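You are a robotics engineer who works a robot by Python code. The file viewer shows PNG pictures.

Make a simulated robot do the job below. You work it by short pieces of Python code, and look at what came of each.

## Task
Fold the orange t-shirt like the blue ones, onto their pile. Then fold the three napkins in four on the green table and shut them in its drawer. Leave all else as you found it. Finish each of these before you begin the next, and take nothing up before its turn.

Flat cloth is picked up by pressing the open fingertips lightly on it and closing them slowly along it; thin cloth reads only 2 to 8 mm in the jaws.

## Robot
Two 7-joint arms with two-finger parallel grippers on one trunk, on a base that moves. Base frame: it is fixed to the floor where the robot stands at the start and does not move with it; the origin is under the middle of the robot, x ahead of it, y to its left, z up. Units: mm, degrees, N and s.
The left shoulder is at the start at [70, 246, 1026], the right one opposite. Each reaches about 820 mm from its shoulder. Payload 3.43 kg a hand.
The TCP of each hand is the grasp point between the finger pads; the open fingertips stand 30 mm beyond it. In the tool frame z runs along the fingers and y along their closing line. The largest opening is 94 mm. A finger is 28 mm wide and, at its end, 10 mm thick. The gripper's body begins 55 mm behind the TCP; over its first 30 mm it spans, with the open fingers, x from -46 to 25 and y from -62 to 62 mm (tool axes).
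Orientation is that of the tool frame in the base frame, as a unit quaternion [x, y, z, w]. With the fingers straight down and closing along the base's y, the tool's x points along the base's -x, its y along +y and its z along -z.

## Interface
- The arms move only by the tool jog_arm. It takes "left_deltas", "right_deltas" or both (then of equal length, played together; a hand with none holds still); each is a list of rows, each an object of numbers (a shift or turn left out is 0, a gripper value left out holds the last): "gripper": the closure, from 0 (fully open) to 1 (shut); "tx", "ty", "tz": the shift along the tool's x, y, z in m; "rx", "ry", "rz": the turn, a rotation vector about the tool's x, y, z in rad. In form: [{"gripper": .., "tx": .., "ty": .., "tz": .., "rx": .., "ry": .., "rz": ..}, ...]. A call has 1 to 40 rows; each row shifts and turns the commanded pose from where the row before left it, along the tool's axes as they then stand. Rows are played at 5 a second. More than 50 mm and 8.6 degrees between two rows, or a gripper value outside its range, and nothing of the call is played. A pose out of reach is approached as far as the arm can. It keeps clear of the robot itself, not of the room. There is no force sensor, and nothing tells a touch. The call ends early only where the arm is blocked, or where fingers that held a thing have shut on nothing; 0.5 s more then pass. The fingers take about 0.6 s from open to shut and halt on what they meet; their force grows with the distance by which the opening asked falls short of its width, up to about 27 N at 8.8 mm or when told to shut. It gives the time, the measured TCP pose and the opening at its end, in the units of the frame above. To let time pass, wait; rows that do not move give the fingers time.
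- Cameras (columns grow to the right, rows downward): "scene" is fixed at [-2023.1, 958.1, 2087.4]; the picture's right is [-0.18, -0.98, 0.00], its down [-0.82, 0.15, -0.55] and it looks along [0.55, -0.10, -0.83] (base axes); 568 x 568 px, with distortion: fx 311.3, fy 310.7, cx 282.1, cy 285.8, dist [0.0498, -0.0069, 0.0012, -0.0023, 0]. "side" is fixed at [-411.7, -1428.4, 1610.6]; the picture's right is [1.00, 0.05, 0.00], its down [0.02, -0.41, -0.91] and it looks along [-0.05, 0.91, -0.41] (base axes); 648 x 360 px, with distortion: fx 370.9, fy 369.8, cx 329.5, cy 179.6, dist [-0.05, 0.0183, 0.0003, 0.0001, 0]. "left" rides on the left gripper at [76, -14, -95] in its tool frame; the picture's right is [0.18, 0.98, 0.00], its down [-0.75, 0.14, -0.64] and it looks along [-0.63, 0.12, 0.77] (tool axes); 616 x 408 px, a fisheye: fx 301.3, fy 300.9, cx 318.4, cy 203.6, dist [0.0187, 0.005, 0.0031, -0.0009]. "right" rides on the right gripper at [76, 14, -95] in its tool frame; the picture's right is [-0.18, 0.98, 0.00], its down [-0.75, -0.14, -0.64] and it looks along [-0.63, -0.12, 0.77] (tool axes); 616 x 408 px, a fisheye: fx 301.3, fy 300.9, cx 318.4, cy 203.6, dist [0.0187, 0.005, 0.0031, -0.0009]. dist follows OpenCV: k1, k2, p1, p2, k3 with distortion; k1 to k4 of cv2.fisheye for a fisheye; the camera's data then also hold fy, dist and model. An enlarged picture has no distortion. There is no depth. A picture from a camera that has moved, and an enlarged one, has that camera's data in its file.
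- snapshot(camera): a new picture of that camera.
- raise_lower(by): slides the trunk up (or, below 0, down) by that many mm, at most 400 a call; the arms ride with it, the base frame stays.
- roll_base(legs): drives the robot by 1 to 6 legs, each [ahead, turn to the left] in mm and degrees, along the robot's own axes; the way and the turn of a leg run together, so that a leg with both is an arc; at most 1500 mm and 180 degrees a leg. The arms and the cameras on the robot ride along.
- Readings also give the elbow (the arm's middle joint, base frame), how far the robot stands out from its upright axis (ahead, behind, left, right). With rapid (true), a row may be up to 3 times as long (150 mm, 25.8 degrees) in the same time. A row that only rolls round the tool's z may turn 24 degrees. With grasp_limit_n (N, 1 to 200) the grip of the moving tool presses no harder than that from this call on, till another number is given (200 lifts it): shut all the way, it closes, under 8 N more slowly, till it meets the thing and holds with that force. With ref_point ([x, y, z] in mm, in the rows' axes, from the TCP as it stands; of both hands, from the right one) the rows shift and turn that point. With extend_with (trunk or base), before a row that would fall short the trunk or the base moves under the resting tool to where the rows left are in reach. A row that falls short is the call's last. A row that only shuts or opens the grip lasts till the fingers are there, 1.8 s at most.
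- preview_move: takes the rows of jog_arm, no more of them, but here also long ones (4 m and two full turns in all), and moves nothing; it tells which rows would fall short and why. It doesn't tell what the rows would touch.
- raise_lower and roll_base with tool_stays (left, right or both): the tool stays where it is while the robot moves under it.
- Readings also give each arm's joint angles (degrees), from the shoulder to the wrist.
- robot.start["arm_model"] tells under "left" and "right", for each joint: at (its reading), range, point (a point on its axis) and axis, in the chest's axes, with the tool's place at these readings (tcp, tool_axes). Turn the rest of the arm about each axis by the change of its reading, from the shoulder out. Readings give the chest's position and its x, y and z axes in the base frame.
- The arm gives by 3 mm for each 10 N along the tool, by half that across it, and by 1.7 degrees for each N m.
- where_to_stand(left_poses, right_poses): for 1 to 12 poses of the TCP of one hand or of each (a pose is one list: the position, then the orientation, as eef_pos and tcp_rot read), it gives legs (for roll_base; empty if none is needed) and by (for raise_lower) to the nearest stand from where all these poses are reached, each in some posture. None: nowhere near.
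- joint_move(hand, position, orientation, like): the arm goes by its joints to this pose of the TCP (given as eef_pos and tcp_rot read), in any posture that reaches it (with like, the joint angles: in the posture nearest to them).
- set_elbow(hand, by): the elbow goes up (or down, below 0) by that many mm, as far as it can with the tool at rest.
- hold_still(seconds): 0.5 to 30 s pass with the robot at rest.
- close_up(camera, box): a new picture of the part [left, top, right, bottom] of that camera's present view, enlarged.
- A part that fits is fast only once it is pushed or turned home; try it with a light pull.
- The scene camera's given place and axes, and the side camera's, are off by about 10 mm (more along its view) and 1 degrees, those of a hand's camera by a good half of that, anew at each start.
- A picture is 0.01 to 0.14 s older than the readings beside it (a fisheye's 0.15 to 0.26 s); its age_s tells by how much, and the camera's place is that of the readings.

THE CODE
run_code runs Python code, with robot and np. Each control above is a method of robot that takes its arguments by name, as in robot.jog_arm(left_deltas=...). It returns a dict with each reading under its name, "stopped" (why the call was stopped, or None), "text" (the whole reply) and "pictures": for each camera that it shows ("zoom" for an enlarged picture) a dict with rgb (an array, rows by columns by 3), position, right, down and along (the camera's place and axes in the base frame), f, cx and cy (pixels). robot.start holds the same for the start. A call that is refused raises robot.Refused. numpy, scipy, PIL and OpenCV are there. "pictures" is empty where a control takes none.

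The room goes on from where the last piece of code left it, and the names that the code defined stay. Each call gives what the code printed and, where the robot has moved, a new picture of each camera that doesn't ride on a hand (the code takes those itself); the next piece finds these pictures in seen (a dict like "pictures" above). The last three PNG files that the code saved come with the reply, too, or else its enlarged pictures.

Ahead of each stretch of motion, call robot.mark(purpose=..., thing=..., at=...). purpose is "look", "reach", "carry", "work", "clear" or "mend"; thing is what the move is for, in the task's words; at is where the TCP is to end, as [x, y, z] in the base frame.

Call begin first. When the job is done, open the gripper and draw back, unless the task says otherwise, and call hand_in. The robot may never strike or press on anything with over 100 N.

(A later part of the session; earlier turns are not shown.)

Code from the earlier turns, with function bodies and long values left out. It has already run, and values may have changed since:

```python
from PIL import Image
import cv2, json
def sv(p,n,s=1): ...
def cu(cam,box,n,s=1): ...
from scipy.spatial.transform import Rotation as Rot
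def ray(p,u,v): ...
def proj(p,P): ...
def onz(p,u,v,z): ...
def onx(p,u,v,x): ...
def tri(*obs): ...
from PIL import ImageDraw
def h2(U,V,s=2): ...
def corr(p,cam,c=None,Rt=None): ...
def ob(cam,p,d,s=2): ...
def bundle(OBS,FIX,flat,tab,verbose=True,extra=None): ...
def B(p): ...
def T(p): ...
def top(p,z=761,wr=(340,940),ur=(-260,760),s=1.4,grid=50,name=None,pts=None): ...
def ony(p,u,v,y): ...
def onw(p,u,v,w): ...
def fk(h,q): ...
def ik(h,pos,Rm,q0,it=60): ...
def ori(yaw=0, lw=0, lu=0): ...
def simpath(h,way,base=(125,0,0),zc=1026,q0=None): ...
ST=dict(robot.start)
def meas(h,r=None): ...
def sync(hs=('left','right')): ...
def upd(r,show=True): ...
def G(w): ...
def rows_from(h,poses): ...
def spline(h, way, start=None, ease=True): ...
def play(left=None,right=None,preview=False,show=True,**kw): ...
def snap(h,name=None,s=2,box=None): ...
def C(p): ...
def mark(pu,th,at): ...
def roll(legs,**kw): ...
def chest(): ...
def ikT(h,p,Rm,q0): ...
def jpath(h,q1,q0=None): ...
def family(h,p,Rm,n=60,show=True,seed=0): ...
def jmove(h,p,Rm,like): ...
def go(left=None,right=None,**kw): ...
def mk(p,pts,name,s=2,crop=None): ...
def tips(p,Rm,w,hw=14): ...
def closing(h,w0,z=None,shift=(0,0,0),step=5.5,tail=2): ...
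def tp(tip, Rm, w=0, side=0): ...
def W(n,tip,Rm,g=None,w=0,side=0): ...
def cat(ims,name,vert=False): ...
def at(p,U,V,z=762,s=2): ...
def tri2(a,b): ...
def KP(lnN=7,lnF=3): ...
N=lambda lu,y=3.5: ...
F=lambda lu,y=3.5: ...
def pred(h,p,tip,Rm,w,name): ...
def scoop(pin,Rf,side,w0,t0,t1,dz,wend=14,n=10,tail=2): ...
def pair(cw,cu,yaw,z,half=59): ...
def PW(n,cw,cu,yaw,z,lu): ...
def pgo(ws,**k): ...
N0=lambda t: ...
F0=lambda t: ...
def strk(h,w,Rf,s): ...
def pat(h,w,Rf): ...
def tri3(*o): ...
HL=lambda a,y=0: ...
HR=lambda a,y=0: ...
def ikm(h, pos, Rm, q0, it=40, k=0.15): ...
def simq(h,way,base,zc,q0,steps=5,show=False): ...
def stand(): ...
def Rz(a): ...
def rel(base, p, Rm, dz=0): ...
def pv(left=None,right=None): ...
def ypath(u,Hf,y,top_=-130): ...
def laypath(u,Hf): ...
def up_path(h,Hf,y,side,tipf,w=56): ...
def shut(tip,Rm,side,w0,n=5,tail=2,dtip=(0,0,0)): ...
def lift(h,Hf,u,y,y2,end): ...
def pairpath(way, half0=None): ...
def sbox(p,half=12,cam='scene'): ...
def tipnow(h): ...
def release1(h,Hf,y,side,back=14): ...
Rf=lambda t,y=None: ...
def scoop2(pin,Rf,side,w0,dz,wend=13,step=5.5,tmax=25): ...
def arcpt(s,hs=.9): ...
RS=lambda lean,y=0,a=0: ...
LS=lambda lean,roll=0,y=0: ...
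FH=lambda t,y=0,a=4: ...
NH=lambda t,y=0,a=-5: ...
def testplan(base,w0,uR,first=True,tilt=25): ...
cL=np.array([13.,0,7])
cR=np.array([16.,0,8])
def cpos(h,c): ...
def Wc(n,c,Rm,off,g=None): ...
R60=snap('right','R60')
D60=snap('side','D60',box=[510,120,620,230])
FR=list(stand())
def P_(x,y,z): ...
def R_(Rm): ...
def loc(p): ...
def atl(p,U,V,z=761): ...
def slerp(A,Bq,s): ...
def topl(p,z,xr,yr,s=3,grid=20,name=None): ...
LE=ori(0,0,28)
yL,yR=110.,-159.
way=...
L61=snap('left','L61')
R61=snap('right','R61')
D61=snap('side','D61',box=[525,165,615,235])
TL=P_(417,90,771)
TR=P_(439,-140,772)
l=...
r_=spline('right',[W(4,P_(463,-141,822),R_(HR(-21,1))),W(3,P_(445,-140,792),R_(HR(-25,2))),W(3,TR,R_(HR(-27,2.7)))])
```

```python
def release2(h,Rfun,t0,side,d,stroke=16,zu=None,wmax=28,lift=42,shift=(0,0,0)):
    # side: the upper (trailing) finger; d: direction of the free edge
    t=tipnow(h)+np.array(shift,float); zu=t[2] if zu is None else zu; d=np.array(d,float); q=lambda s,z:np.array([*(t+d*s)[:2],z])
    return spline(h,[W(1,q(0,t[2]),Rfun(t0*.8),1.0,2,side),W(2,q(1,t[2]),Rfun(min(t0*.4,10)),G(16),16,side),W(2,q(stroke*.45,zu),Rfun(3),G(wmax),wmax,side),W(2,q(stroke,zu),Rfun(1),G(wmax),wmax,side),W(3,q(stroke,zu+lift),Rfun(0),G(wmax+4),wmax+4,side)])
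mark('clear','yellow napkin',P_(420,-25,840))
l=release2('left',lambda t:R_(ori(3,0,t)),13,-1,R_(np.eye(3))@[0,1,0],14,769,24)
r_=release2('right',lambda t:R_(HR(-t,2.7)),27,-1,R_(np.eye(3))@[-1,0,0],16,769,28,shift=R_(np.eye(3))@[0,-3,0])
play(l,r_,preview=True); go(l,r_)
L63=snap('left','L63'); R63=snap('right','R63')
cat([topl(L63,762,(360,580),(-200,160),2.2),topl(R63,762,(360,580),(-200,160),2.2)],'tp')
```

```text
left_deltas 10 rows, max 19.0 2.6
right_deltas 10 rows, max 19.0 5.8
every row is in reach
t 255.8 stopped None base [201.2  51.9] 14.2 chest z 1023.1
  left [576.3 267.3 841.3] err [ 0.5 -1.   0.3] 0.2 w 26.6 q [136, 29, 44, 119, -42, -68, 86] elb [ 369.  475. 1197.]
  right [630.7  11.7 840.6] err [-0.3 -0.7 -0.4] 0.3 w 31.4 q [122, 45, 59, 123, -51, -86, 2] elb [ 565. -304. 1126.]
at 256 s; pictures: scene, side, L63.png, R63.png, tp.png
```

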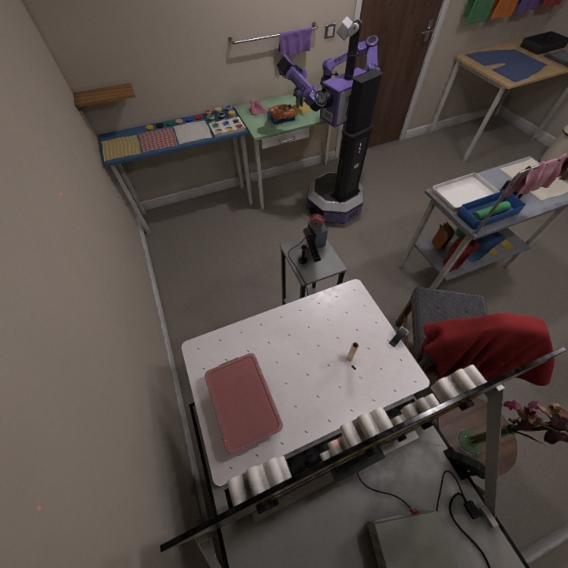

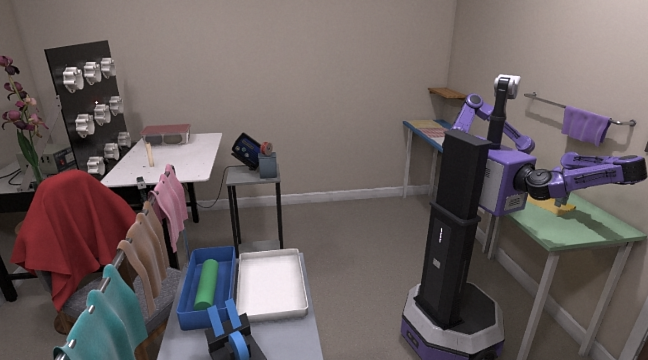

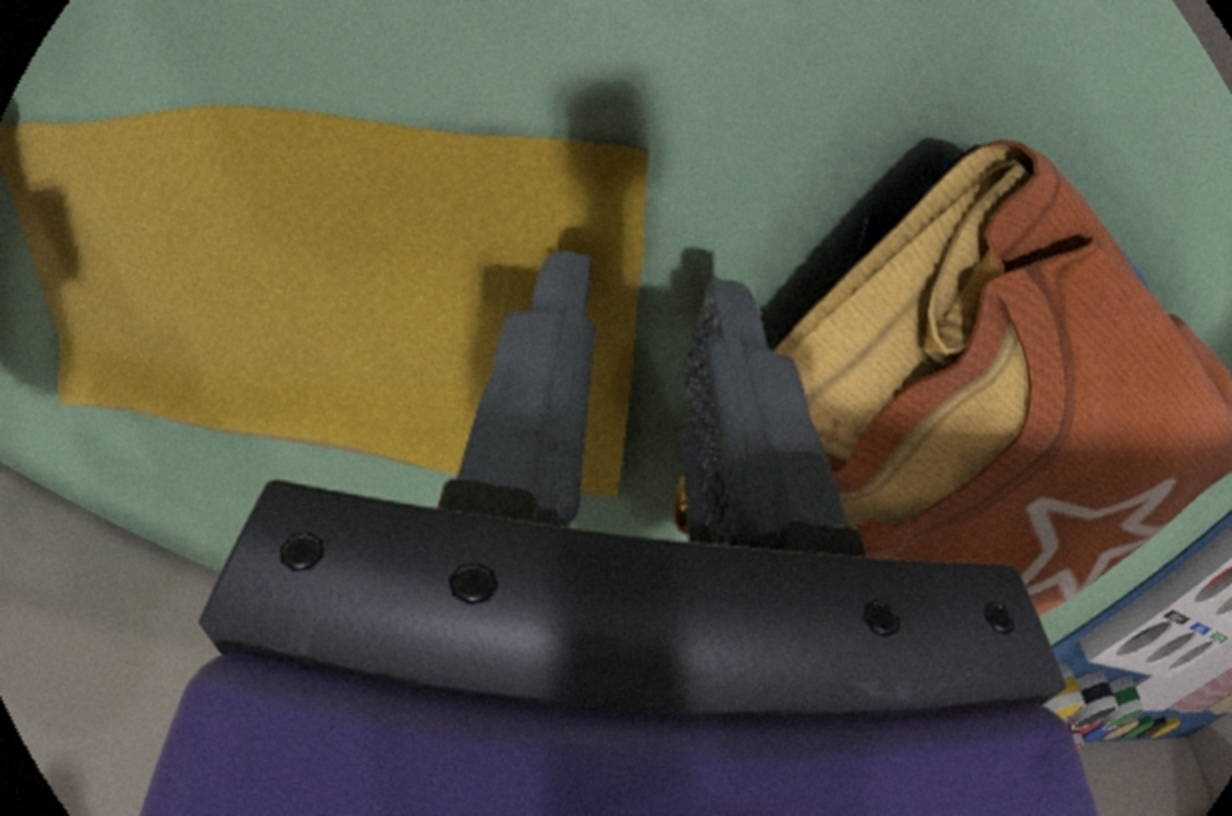

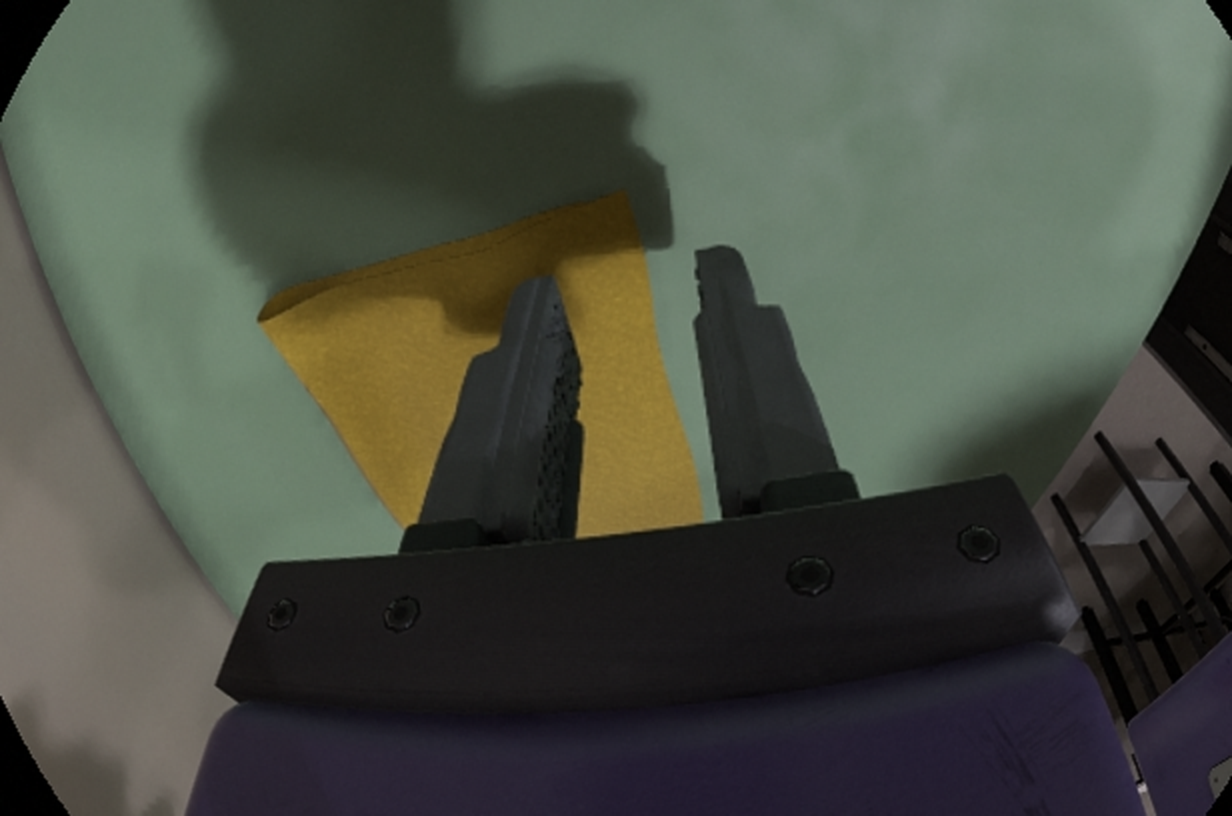

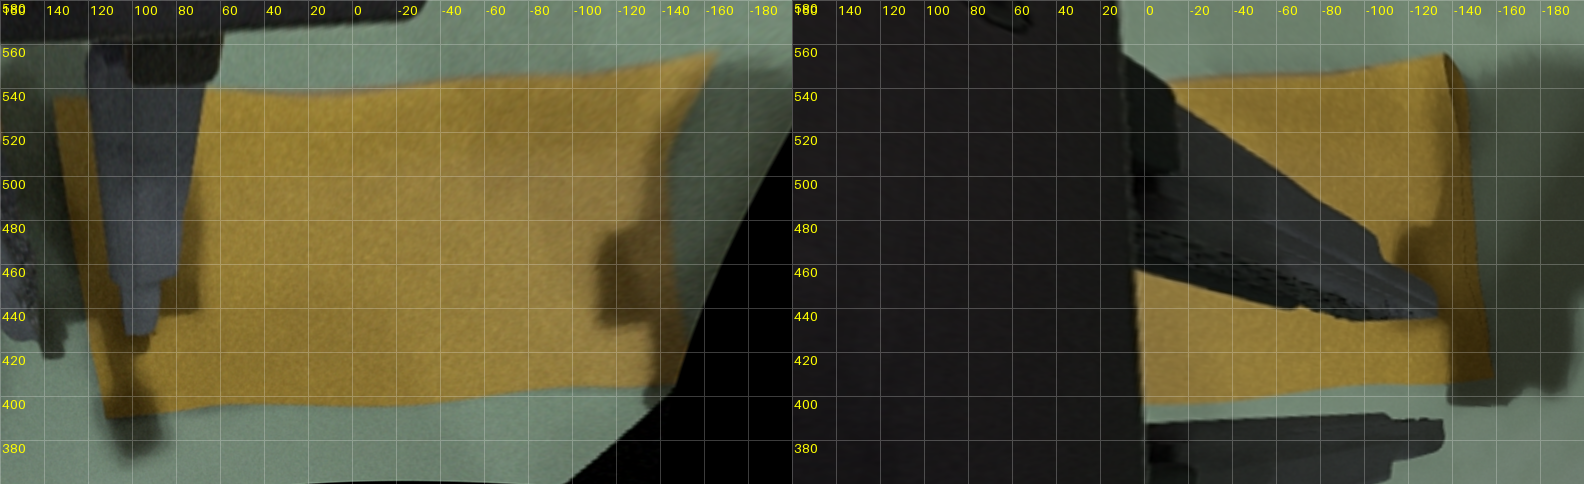

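```python
Y2=7.; dy=R_(Rz(Y2))@np.array([0,1.,0])
RN=lambda t:R_(NH(-t,Y2,-4)); RF=lambda t:R_(FH(-t,Y2,3))
pinN=P_(430,-155.5,759.9)+dy*35; pinF=P_(529,-145,759.7)+dy*35
print([loc(t[0]) for t in tips(tp(pinF,RF(1.4),43,-1),RF(1.4),43)],[loc(t[0]) for t in tips(tp(pinN,RN(1.4),43,1),RN(1.4),43)])
mark('reach','yellow napkin',(pinN+pinF)/2+[0,0,30])
l=spline('left',[W(7,P_(408,-20,822),R_(NH(0,Y2,-6)),G(36)),W(7,pinN+[-4,0,26],RN(1.4),G(43),43,1),W(4,pinN,RN(1.4),G(43),43,1)])
r_=spline('right',[W(7,P_(510,-140,825),R_(ori(143,2)),G(38)),W(7,pinF+[2,0,34],RF(1.4),G(43),43,-1),W(4,pinF,RF(1.4),G(43),43,-1)])
def clear(l,r_,st=3):
    ql=np.array(ST['left_joint angles']); qr=np.array(ST['right_joint angles']); o,Rb=chest(); out=[]
    n=max(len(l),len(r_)); l=l+[l[-1]]*(n-len(l)); r_=r_+[r_[-1]]*(n-len(r_))
    for i in list(range(0,n,st))+[n-1]:
        S=[]
        for h,x in(('left',l[i]),('right',r_[i])):
            q,e=ik(h,Rb.T@(x[0]-o),Rb.T@x[1],ql if h=='left' else qr,100)
            if h=='left': ql=q
            else: qr=q
            pts=fk(h,q)[2]; el,wr=Rb@pts[3]+o,Rb@pts[5]+o
            S.append(np.vstack([np.linspace(el,wr,25),np.linspace(wr,x[0]-x[1][:,2]*60,10)]))
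        out.append(int(np.linalg.norm(S[0][:,None]-S[1][None],axis=2).min()))
    return out
print(clear(l,r_)); play(l,r_,preview=True)
```

```text
[array([ 543.8, -151.2,  757.9]), array([ 538.6, -108.5,  759. ])] [array([ 411.9, -122.4,  758.9]), array([ 417.1, -165.1,  757.9])]
[250, 200, 165, 130, 98, 90, 88]
left_deltas 18 rows, max 23.7 1.0
right_deltas 18 rows, max 19.1 7.2
every row is in reach
at 256 s; pictures: scene, side
```

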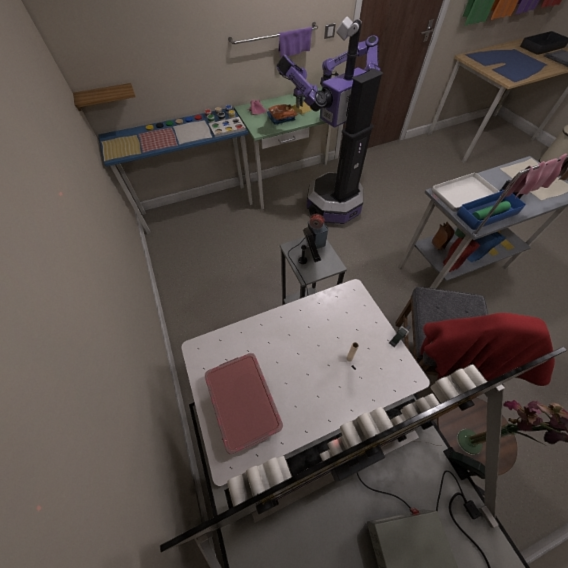

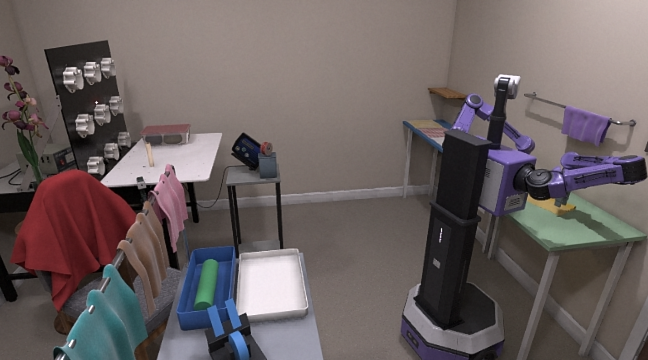

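```python
dx=R_(Rz(Y2))@np.array([1.,0,0])
for s in(5,10,20,40,80):
    l2=l[:-1]+[(l[-1][0]+dx*s,l[-1][1],None)]
    print(s,pv(l2,r_)['text'][:260])
```

```text
5 every row is in reach
10 every row is in reach
20 left hand would fall short: row 18 (row 18: the arm would meet the other arm; short by 12.0 mm and 0.0 degrees; no clear posture reaches the last pose from here; it does with the base 200.0 mm ahead and 0.0 to the left; it does with the tool turned by [-29.0, 
40 left hand would fall short: row 18 (row 18: the arm would meet the other arm; short by 32.0 mm and 0.0 degrees; no clear posture reaches the last pose from here; it does with the base 200.0 mm ahead and 0.0 to the left; it does with the tool turned by [-8.0, 1
80 left hand would fall short: row 18 (row 18: the arm would meet the other arm; short by 72.0 mm and 0.0 degrees; the last pose is in reach with the trunk moved by 150.0 mm; with extend_with the robot looks for a place from which the rows are in reach)
at 256 s; pictures: scene, side
```

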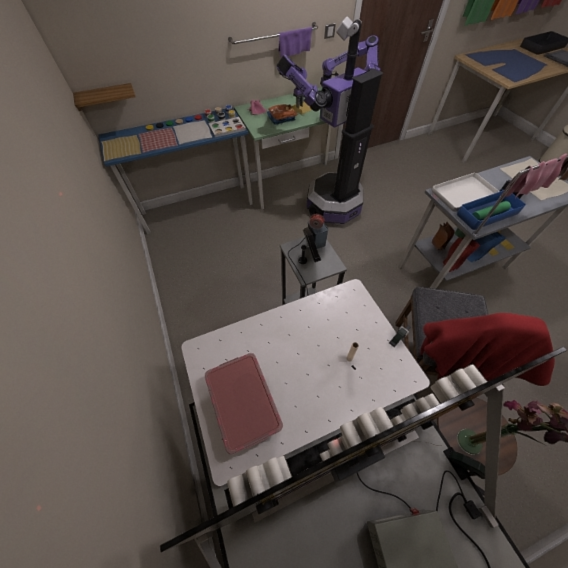

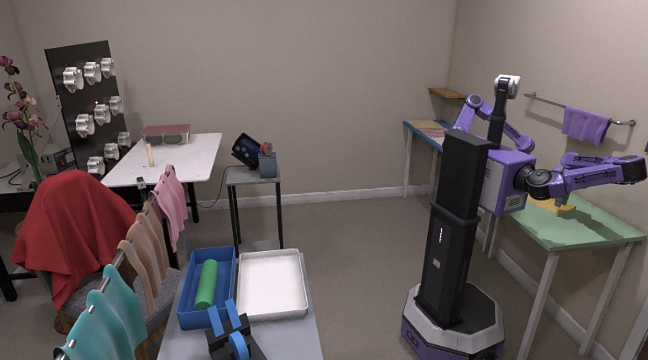

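```python
go(l,r_)
def jaws(name='ab',box=(200,30,460,240)):
    a=snap('left',box=list(box)); b=snap('right',box=[box[0]-20,box[1],box[2]-20,box[3]])
    cat([Image.fromarray(x['rgb']).resize((800,800),Image.LANCZOS) for x in(a,b)],name); return a,b
jaws()
```

```text
t 259.8 stopped None base [201.1  51.9] 14.2 chest z 1024.7
  left [649.5  16.1 791.3] err [-0.1 -1.6  2. ] 0.2 w 43.8 q [116, -17, 57, 76, -36, -73, 106] elb [ 476.  261. 1127.]
  right [745.9  53.3 791.4] err [-0.5 -0.3  2.3] 0.2 w 43.5 q [93, 35, 79, 90, -54, -98, -103] elb [ 609. -245. 1032.]
at 260 s; pictures: scene, side, ab.png
```

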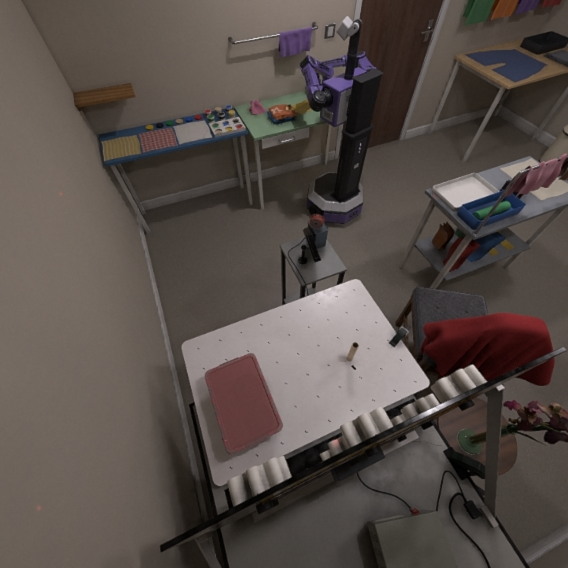

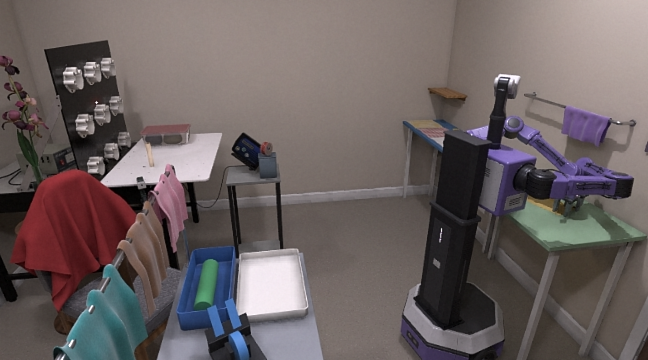

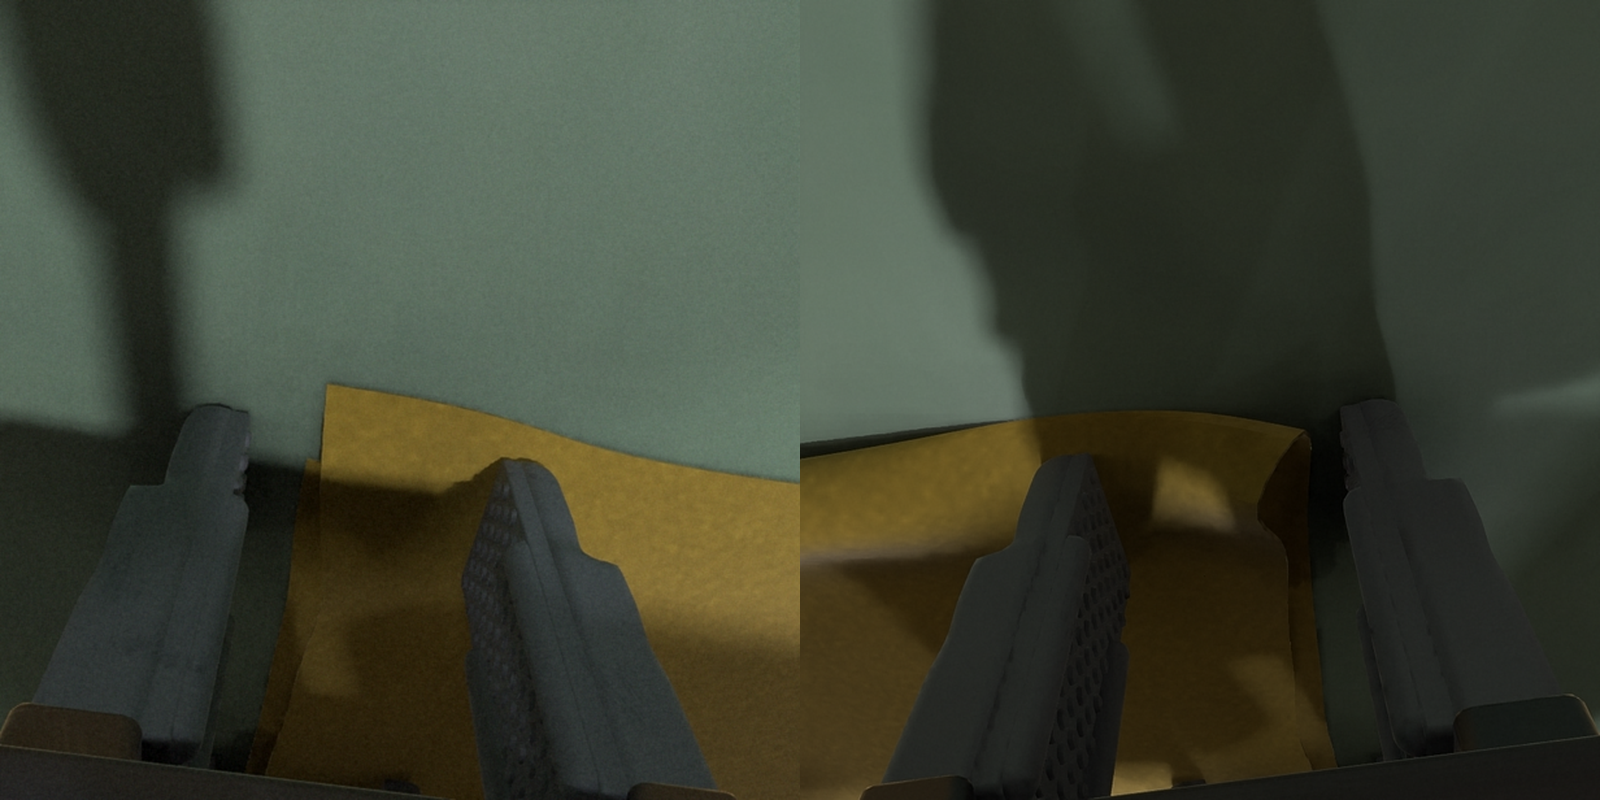

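```python
mark('work','yellow napkin',(pinN+pinF)/2+[0,0,30])
go(scoop2(pinN,RN,1,43,1.1),scoop2(pinF,RF,-1,43,1.1)); jaws(box=(220,50,420,210))
D64=snap('side','D64',box=[540,188,590,222])
```

```text
t 262.3 stopped None base [201.1  51.9] 14.2 chest z 1024.4
  left [643.6  31.9 791.5] err [-0.  -1.4  2. ] 0.2 w 1.9 q [117, -17, 56, 78, -34, -76, 106] elb [ 474.  263. 1132.]
  right [739.4  69.8 793.8] err [-0.9  0.7  4.5] 0.4 w 2.6 q [92, 34, 80, 90, -54, -96, -104] elb [ 611. -242. 1030.]
at 262 s; pictures: scene, side, ab.png, D64.png
```

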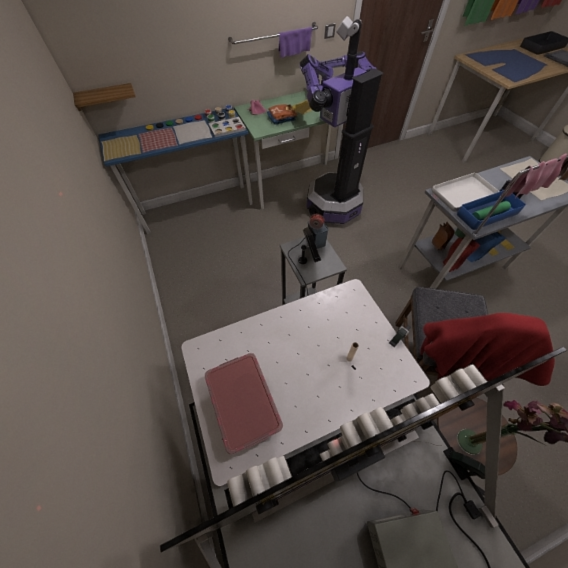

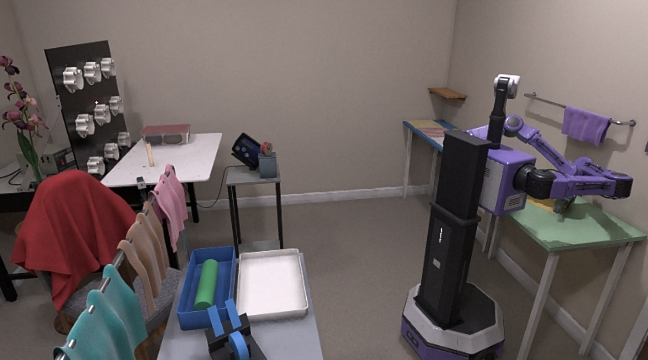

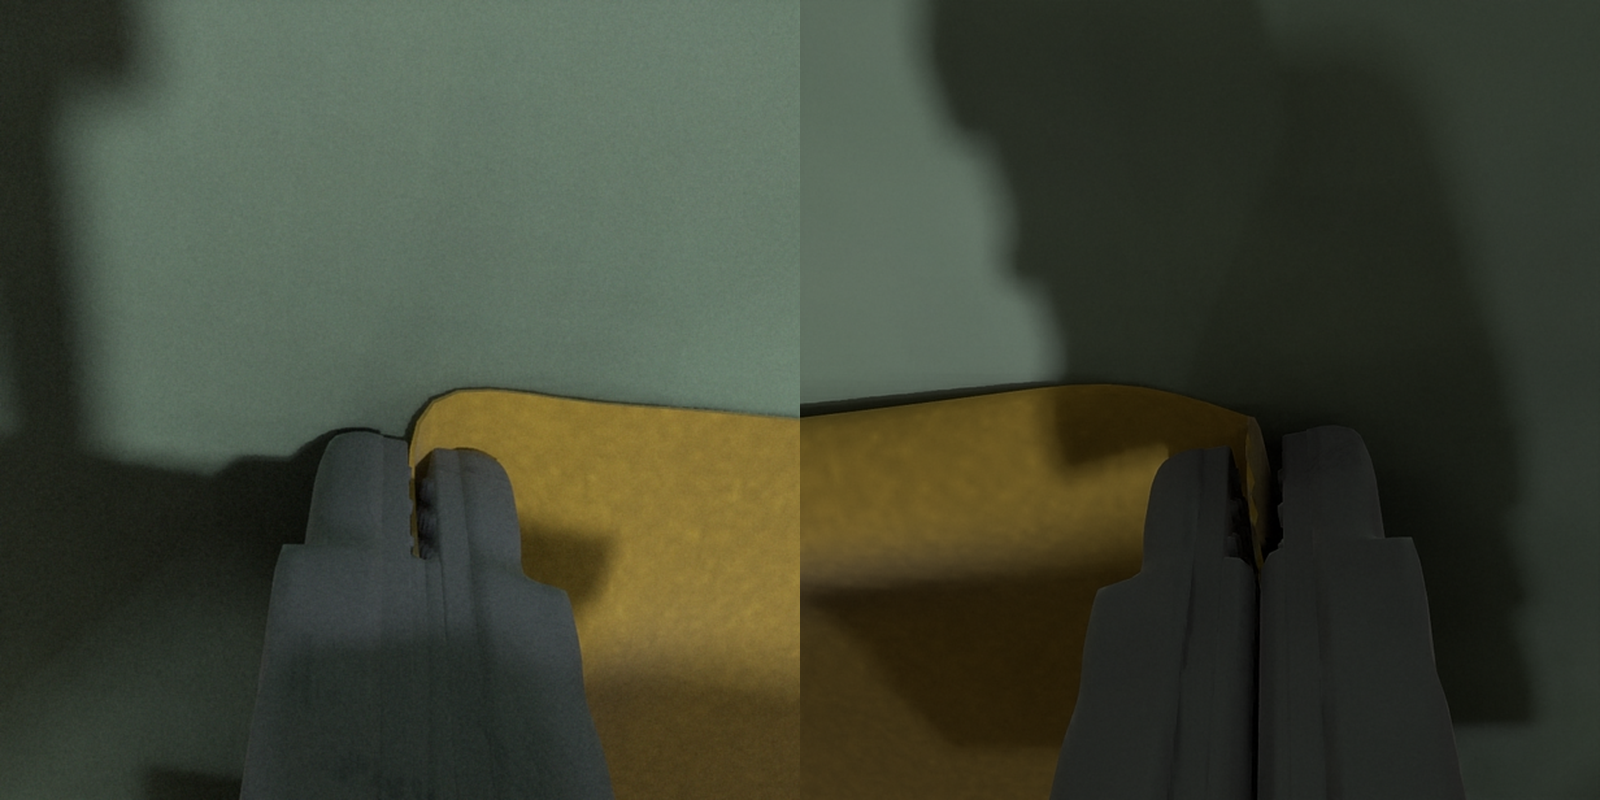

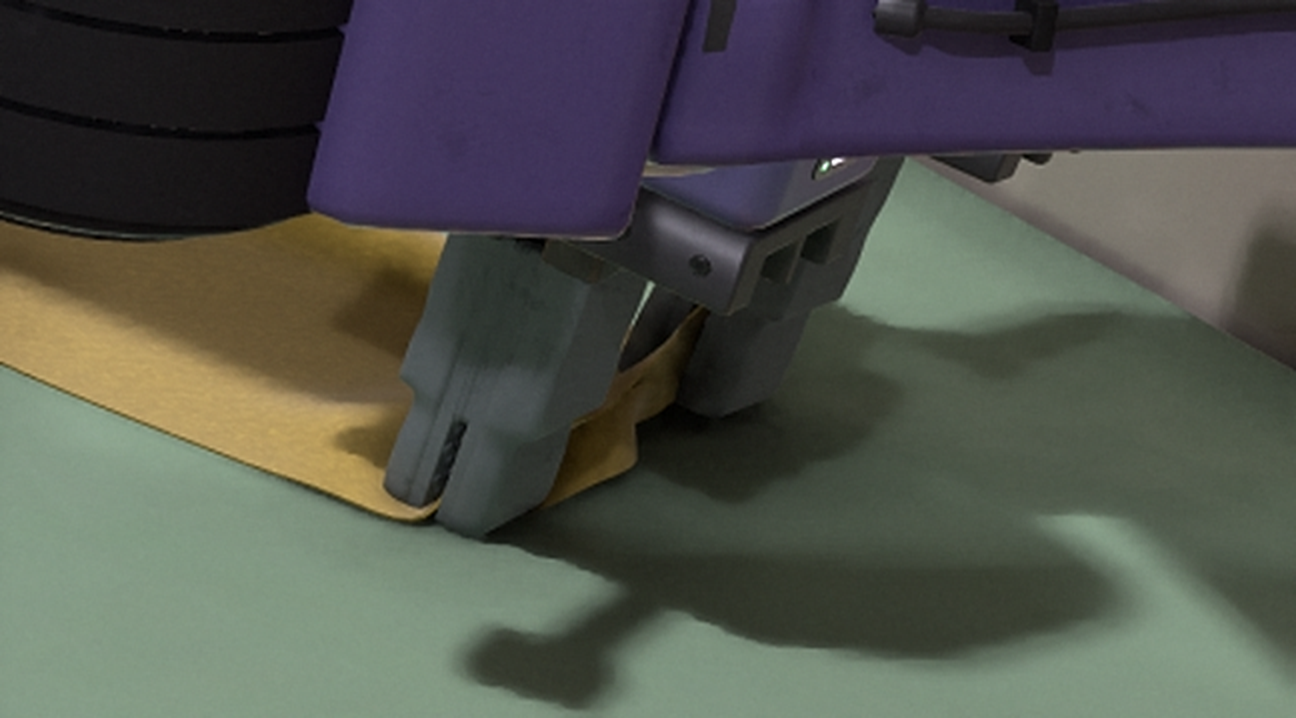

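```python
l=spline('left',[W(4,pinN+dy*5+[0,0,30],R_(NH(0,Y2,-5)))]); r_=spline('right',[W(4,pinF+dy*5+[0,0,30],R_(FH(0,Y2,2)))])
go(l,r_); jaws(box=(220,30,420,210)); D65=snap('side','D65',box=[540,188,590,222])
```

```text
t 263.7 stopped None base [201.1  51.9] 14.2 chest z 1023.2
  left [639.6  42.  820.4] err [ 0.3 -1.   0.6] 0.1 w 1.9 q [122, -10, 58, 86, -37, -71, 106] elb [ 465.  293. 1157.]
  right [735.2  78.1 819.5] err [-0.8 -0.6 -0.2] 0.2 w 2.6 q [98, 31, 78, 90, -51, -100, -98] elb [ 612. -226. 1053.]
at 264 s; pictures: scene, side, ab.png, D65.png
```

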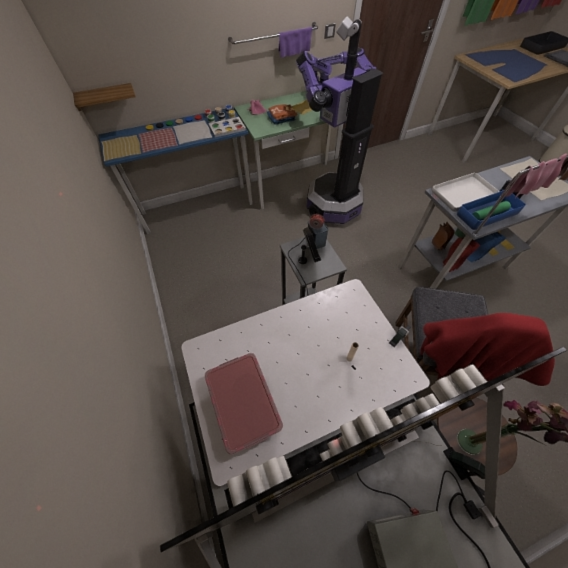

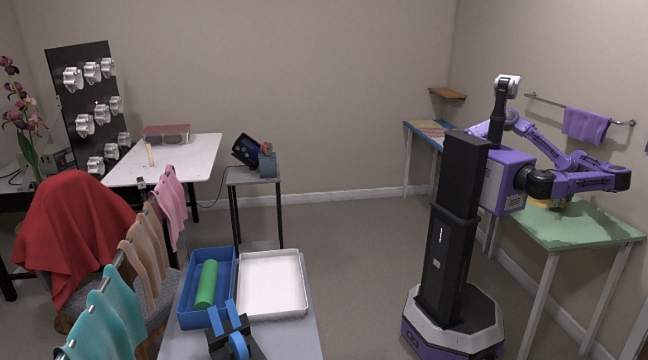

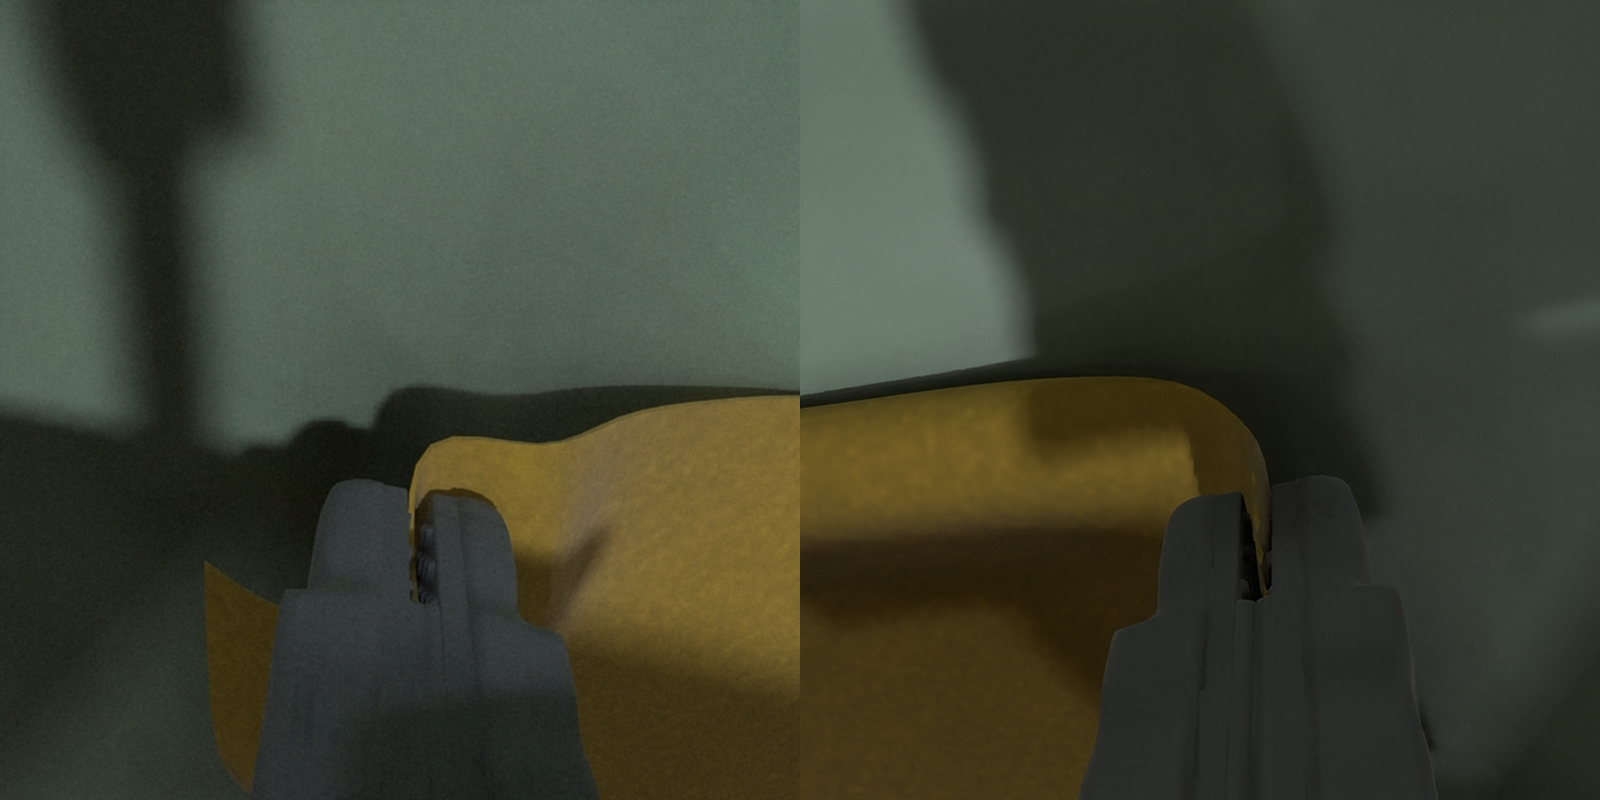

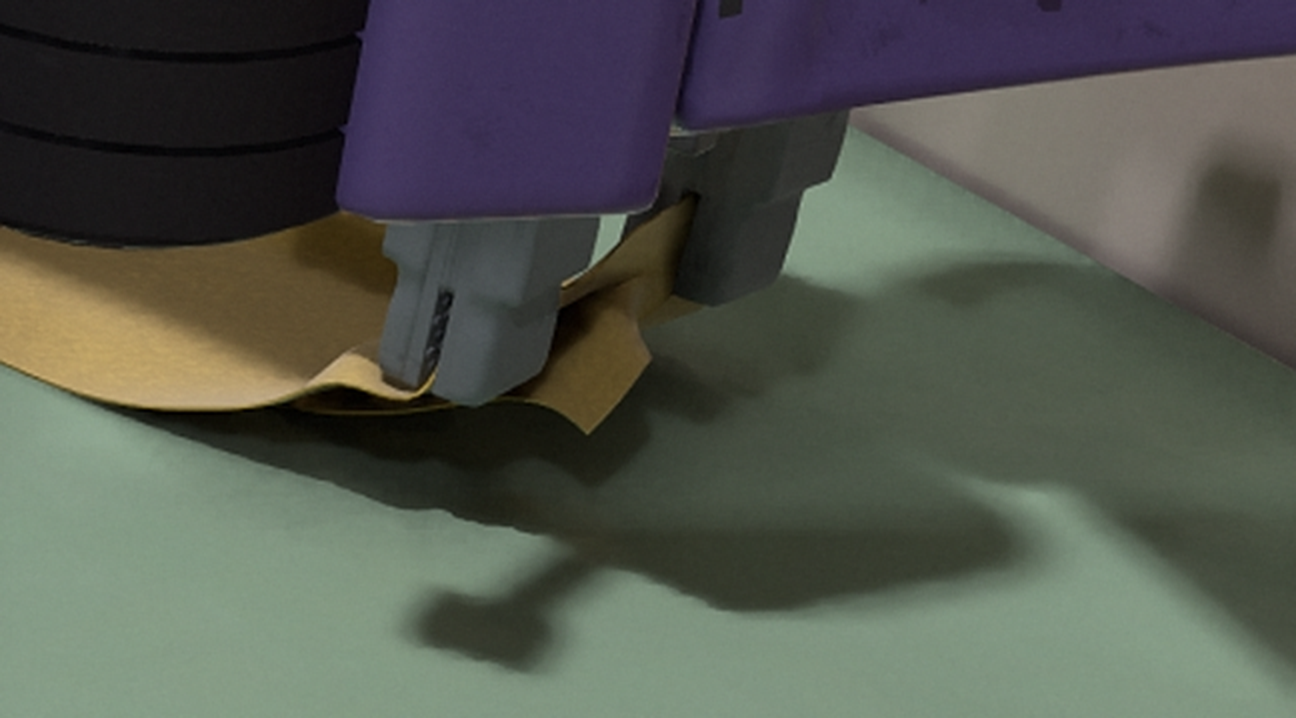

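```python
mark('mend','yellow napkin',pinN+[0,-20,45])
RN=lambda t:R_(NH(-t,Y2,0.5))
l=spline('left',[W(3,pinN+[0,0,10],R_(NH(0,Y2,-3)),1.0,2,1),W(4,pinN+dy*0+[0,0,12],RN(1.9),G(48),48,1)])
r_=spline('right',[W(3,pinF+[0,0,10],R_(FH(0,Y2,6))),W(4,pinF+dx*2+[0,0,8],R_(FH(0,Y2,8)))])
go(l,r_); a,b=jaws(box=(200,30,460,240)); D66=snap('side','D66',box=[540,188,590,222])
```

```text
Traceback (most recent call last):
  File "code127", line 5, in <module>
    go(l,r_); a,b=jaws(box=(200,30,460,240)); D66=snap('side','D66',box=[540,188,590,222])
    ~~^^^^^^
  File "code15", line 10, in go
    raise RuntimeError('preview: '+r['text'][:700])
RuntimeError: preview: left hand would fall short: row 6, 7 (row 6: the arm would meet the other arm; short by 6.0 mm and 1.0 degrees; the last pose is in reach with the trunk moved by 50.0 mm; with extend_with the robot looks for a place from which the rows are in reach)
at 264 s; pictures: scene, side
```

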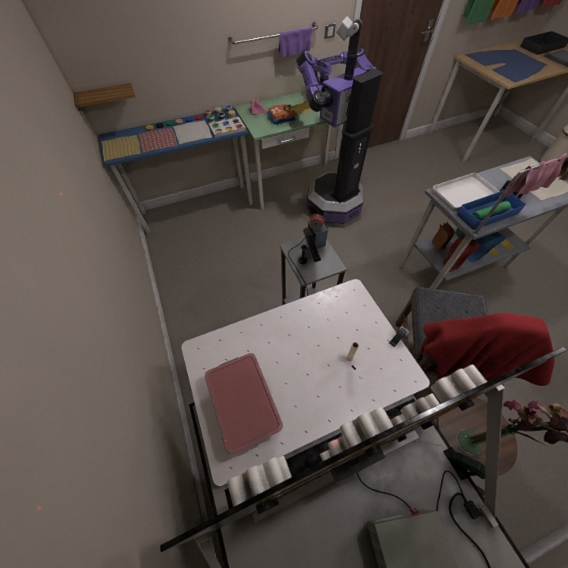

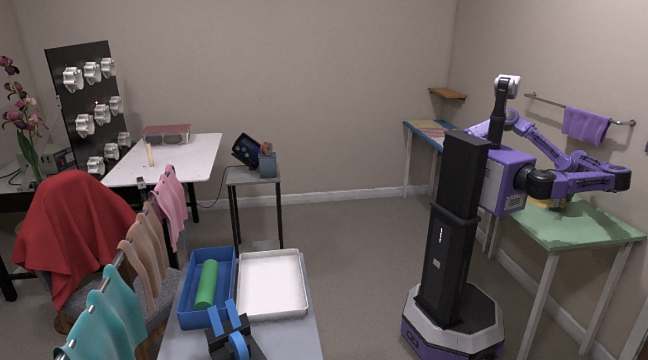

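```python
RN=lambda t:R_(NH(-t,Y2,0))
l=spline('left',[W(3,pinN+[0,0,10],R_(NH(0,Y2,-3)),1.0,2,1),W(4,pinN+[0,0,12],RN(1.9),G(48),48,1)])
r_=spline('right',[W(3,pinF+[0,0,12],R_(FH(-10,Y2,6))),W(4,pinF+dx*1+[0,0,10],R_(FH(-18,Y2,8)))])
go(l,r_); a,b=jaws(box=(200,30,460,240)); D66=snap('side','D66',box=[540,188,590,222])
```

```text
t 265.7 stopped None base [201.2  51.9] 14.2 chest z 1022.2
  left [652.7  14.4 801.1] err [ 0.1 -1.6  0. ] 0.0 w 47.7 q [115, -17, 58, 73, -30, -78, 103] elb [ 478.  262. 1122.]
  right [744.6  66.9 797.6] err [-0.4 -0.1 -0.4] 0.3 w 2.6 q [88, 37, 85, 84, -43, -94, -115] elb [ 607. -257. 1013.]
at 266 s; pictures: scene, side, ab.png, D66.png
```

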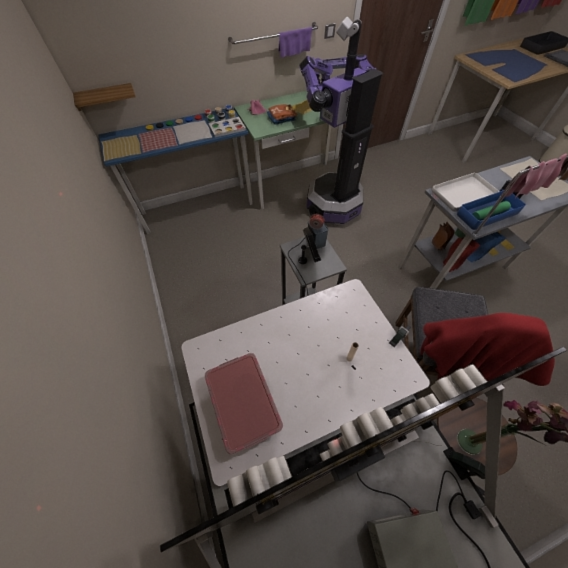

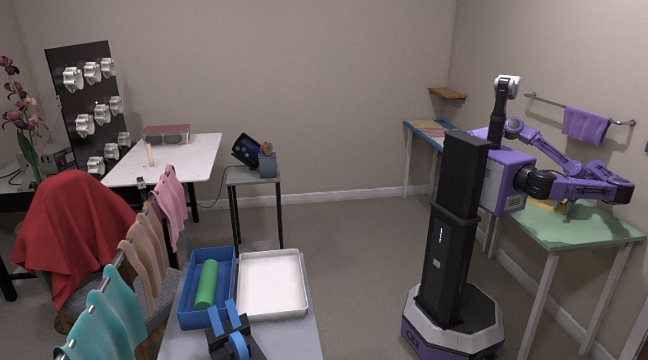

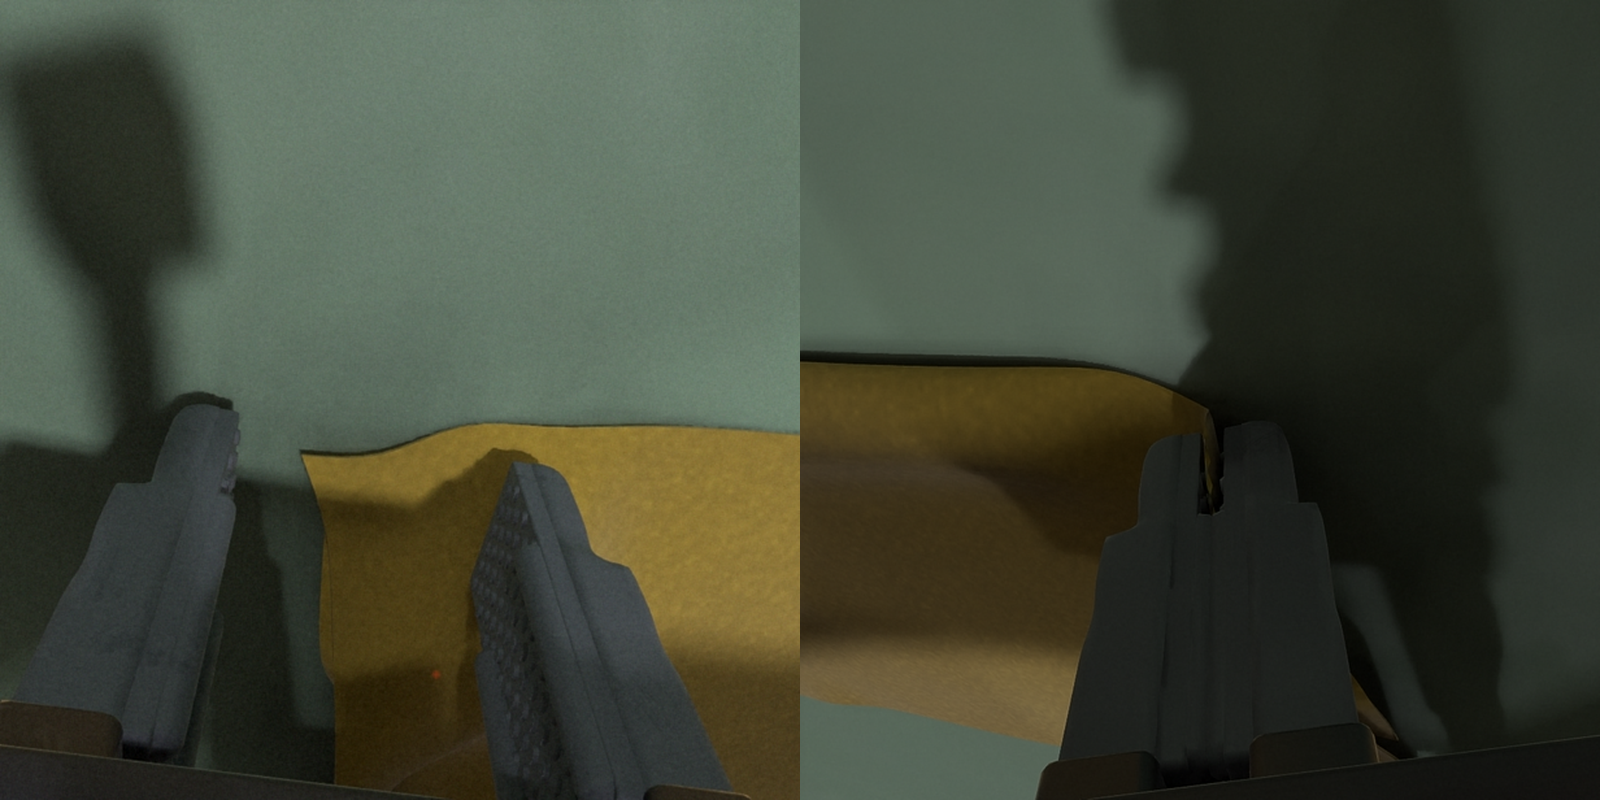

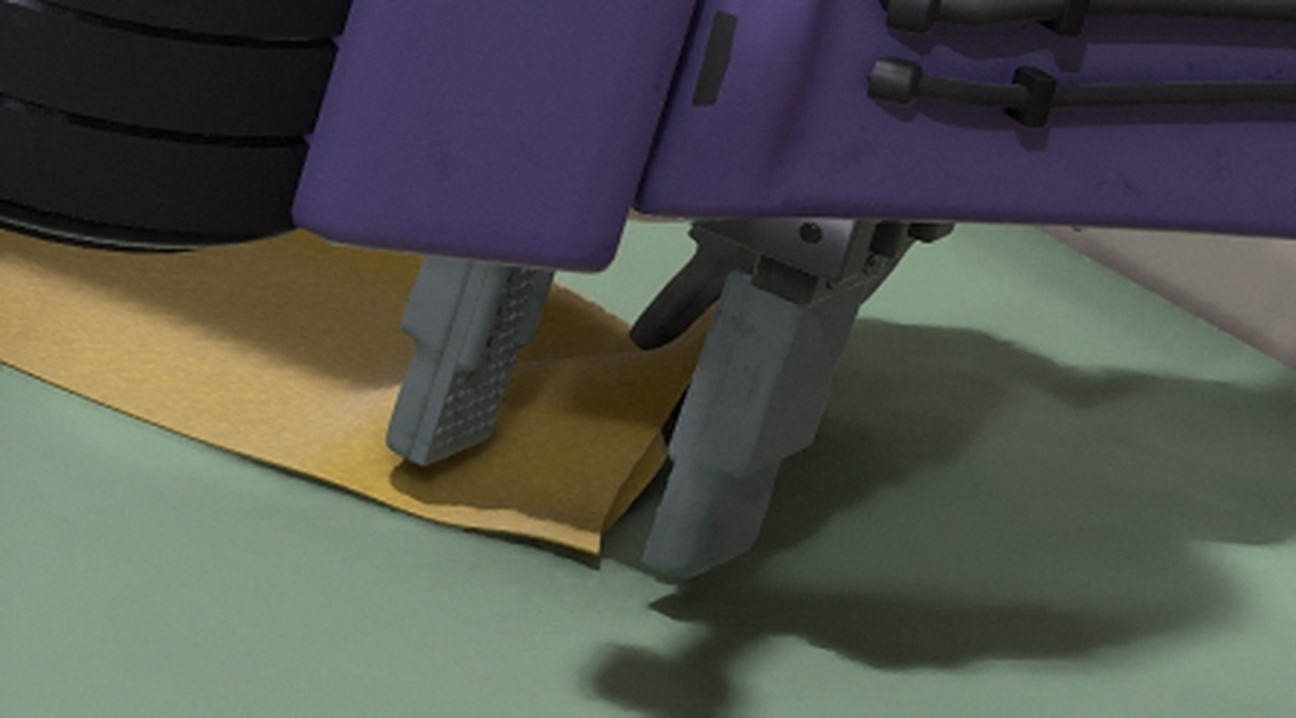

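```python
c1=atl(a,463,696,765); print(c1,atl(a,497,900,763),atl(a,740,655,762),loc(pinN))
pinN2=P_(*(c1[:2]+Rz(Y2)[:2,:2]@[19,37]),759.2); print(loc(pinN2))
l=spline('left',[W(2,pinN2+[0,0,8],RN(1.9),G(46),46,1),W(2,pinN2,RN(1.9),G(46),46,1)])+scoop2(pinN2,RN,1,46,1.5)
r_=spline('right',[W(3,pinF+dx*3+[0,0,10],R_(FH(-22,Y2,9)))])
go(l,r_); jaws(box=(220,50,420,210)); D66=snap('side','D66',box=[540,188,590,222])
```

```text
[ 425.6 -159.5  765. ] [ 455.6 -146.6  763. ] [ 412.  -128.5  762. ] [ 425.7 -120.8  759.9]
[ 439.9 -120.5  759.2]
t 268.2 stopped None base [201.2  51.9] 14.2 chest z 1024.5
  left [659.7  35.2 791. ] err [ 0.1 -1.8  2.3] 0.3 w 3.8 q [113, -18, 56, 70, -29, -82, 102] elb [ 480.  260. 1114.]
  right [747.3  65.8 796.6] err [-0.8 -0.4 -0.6] 0.3 w 2.6 q [86, 38, 86, 83, -41, -93, -119] elb [ 605. -260. 1008.]
at 268 s; pictures: scene, side, ab.png, D66.png
```

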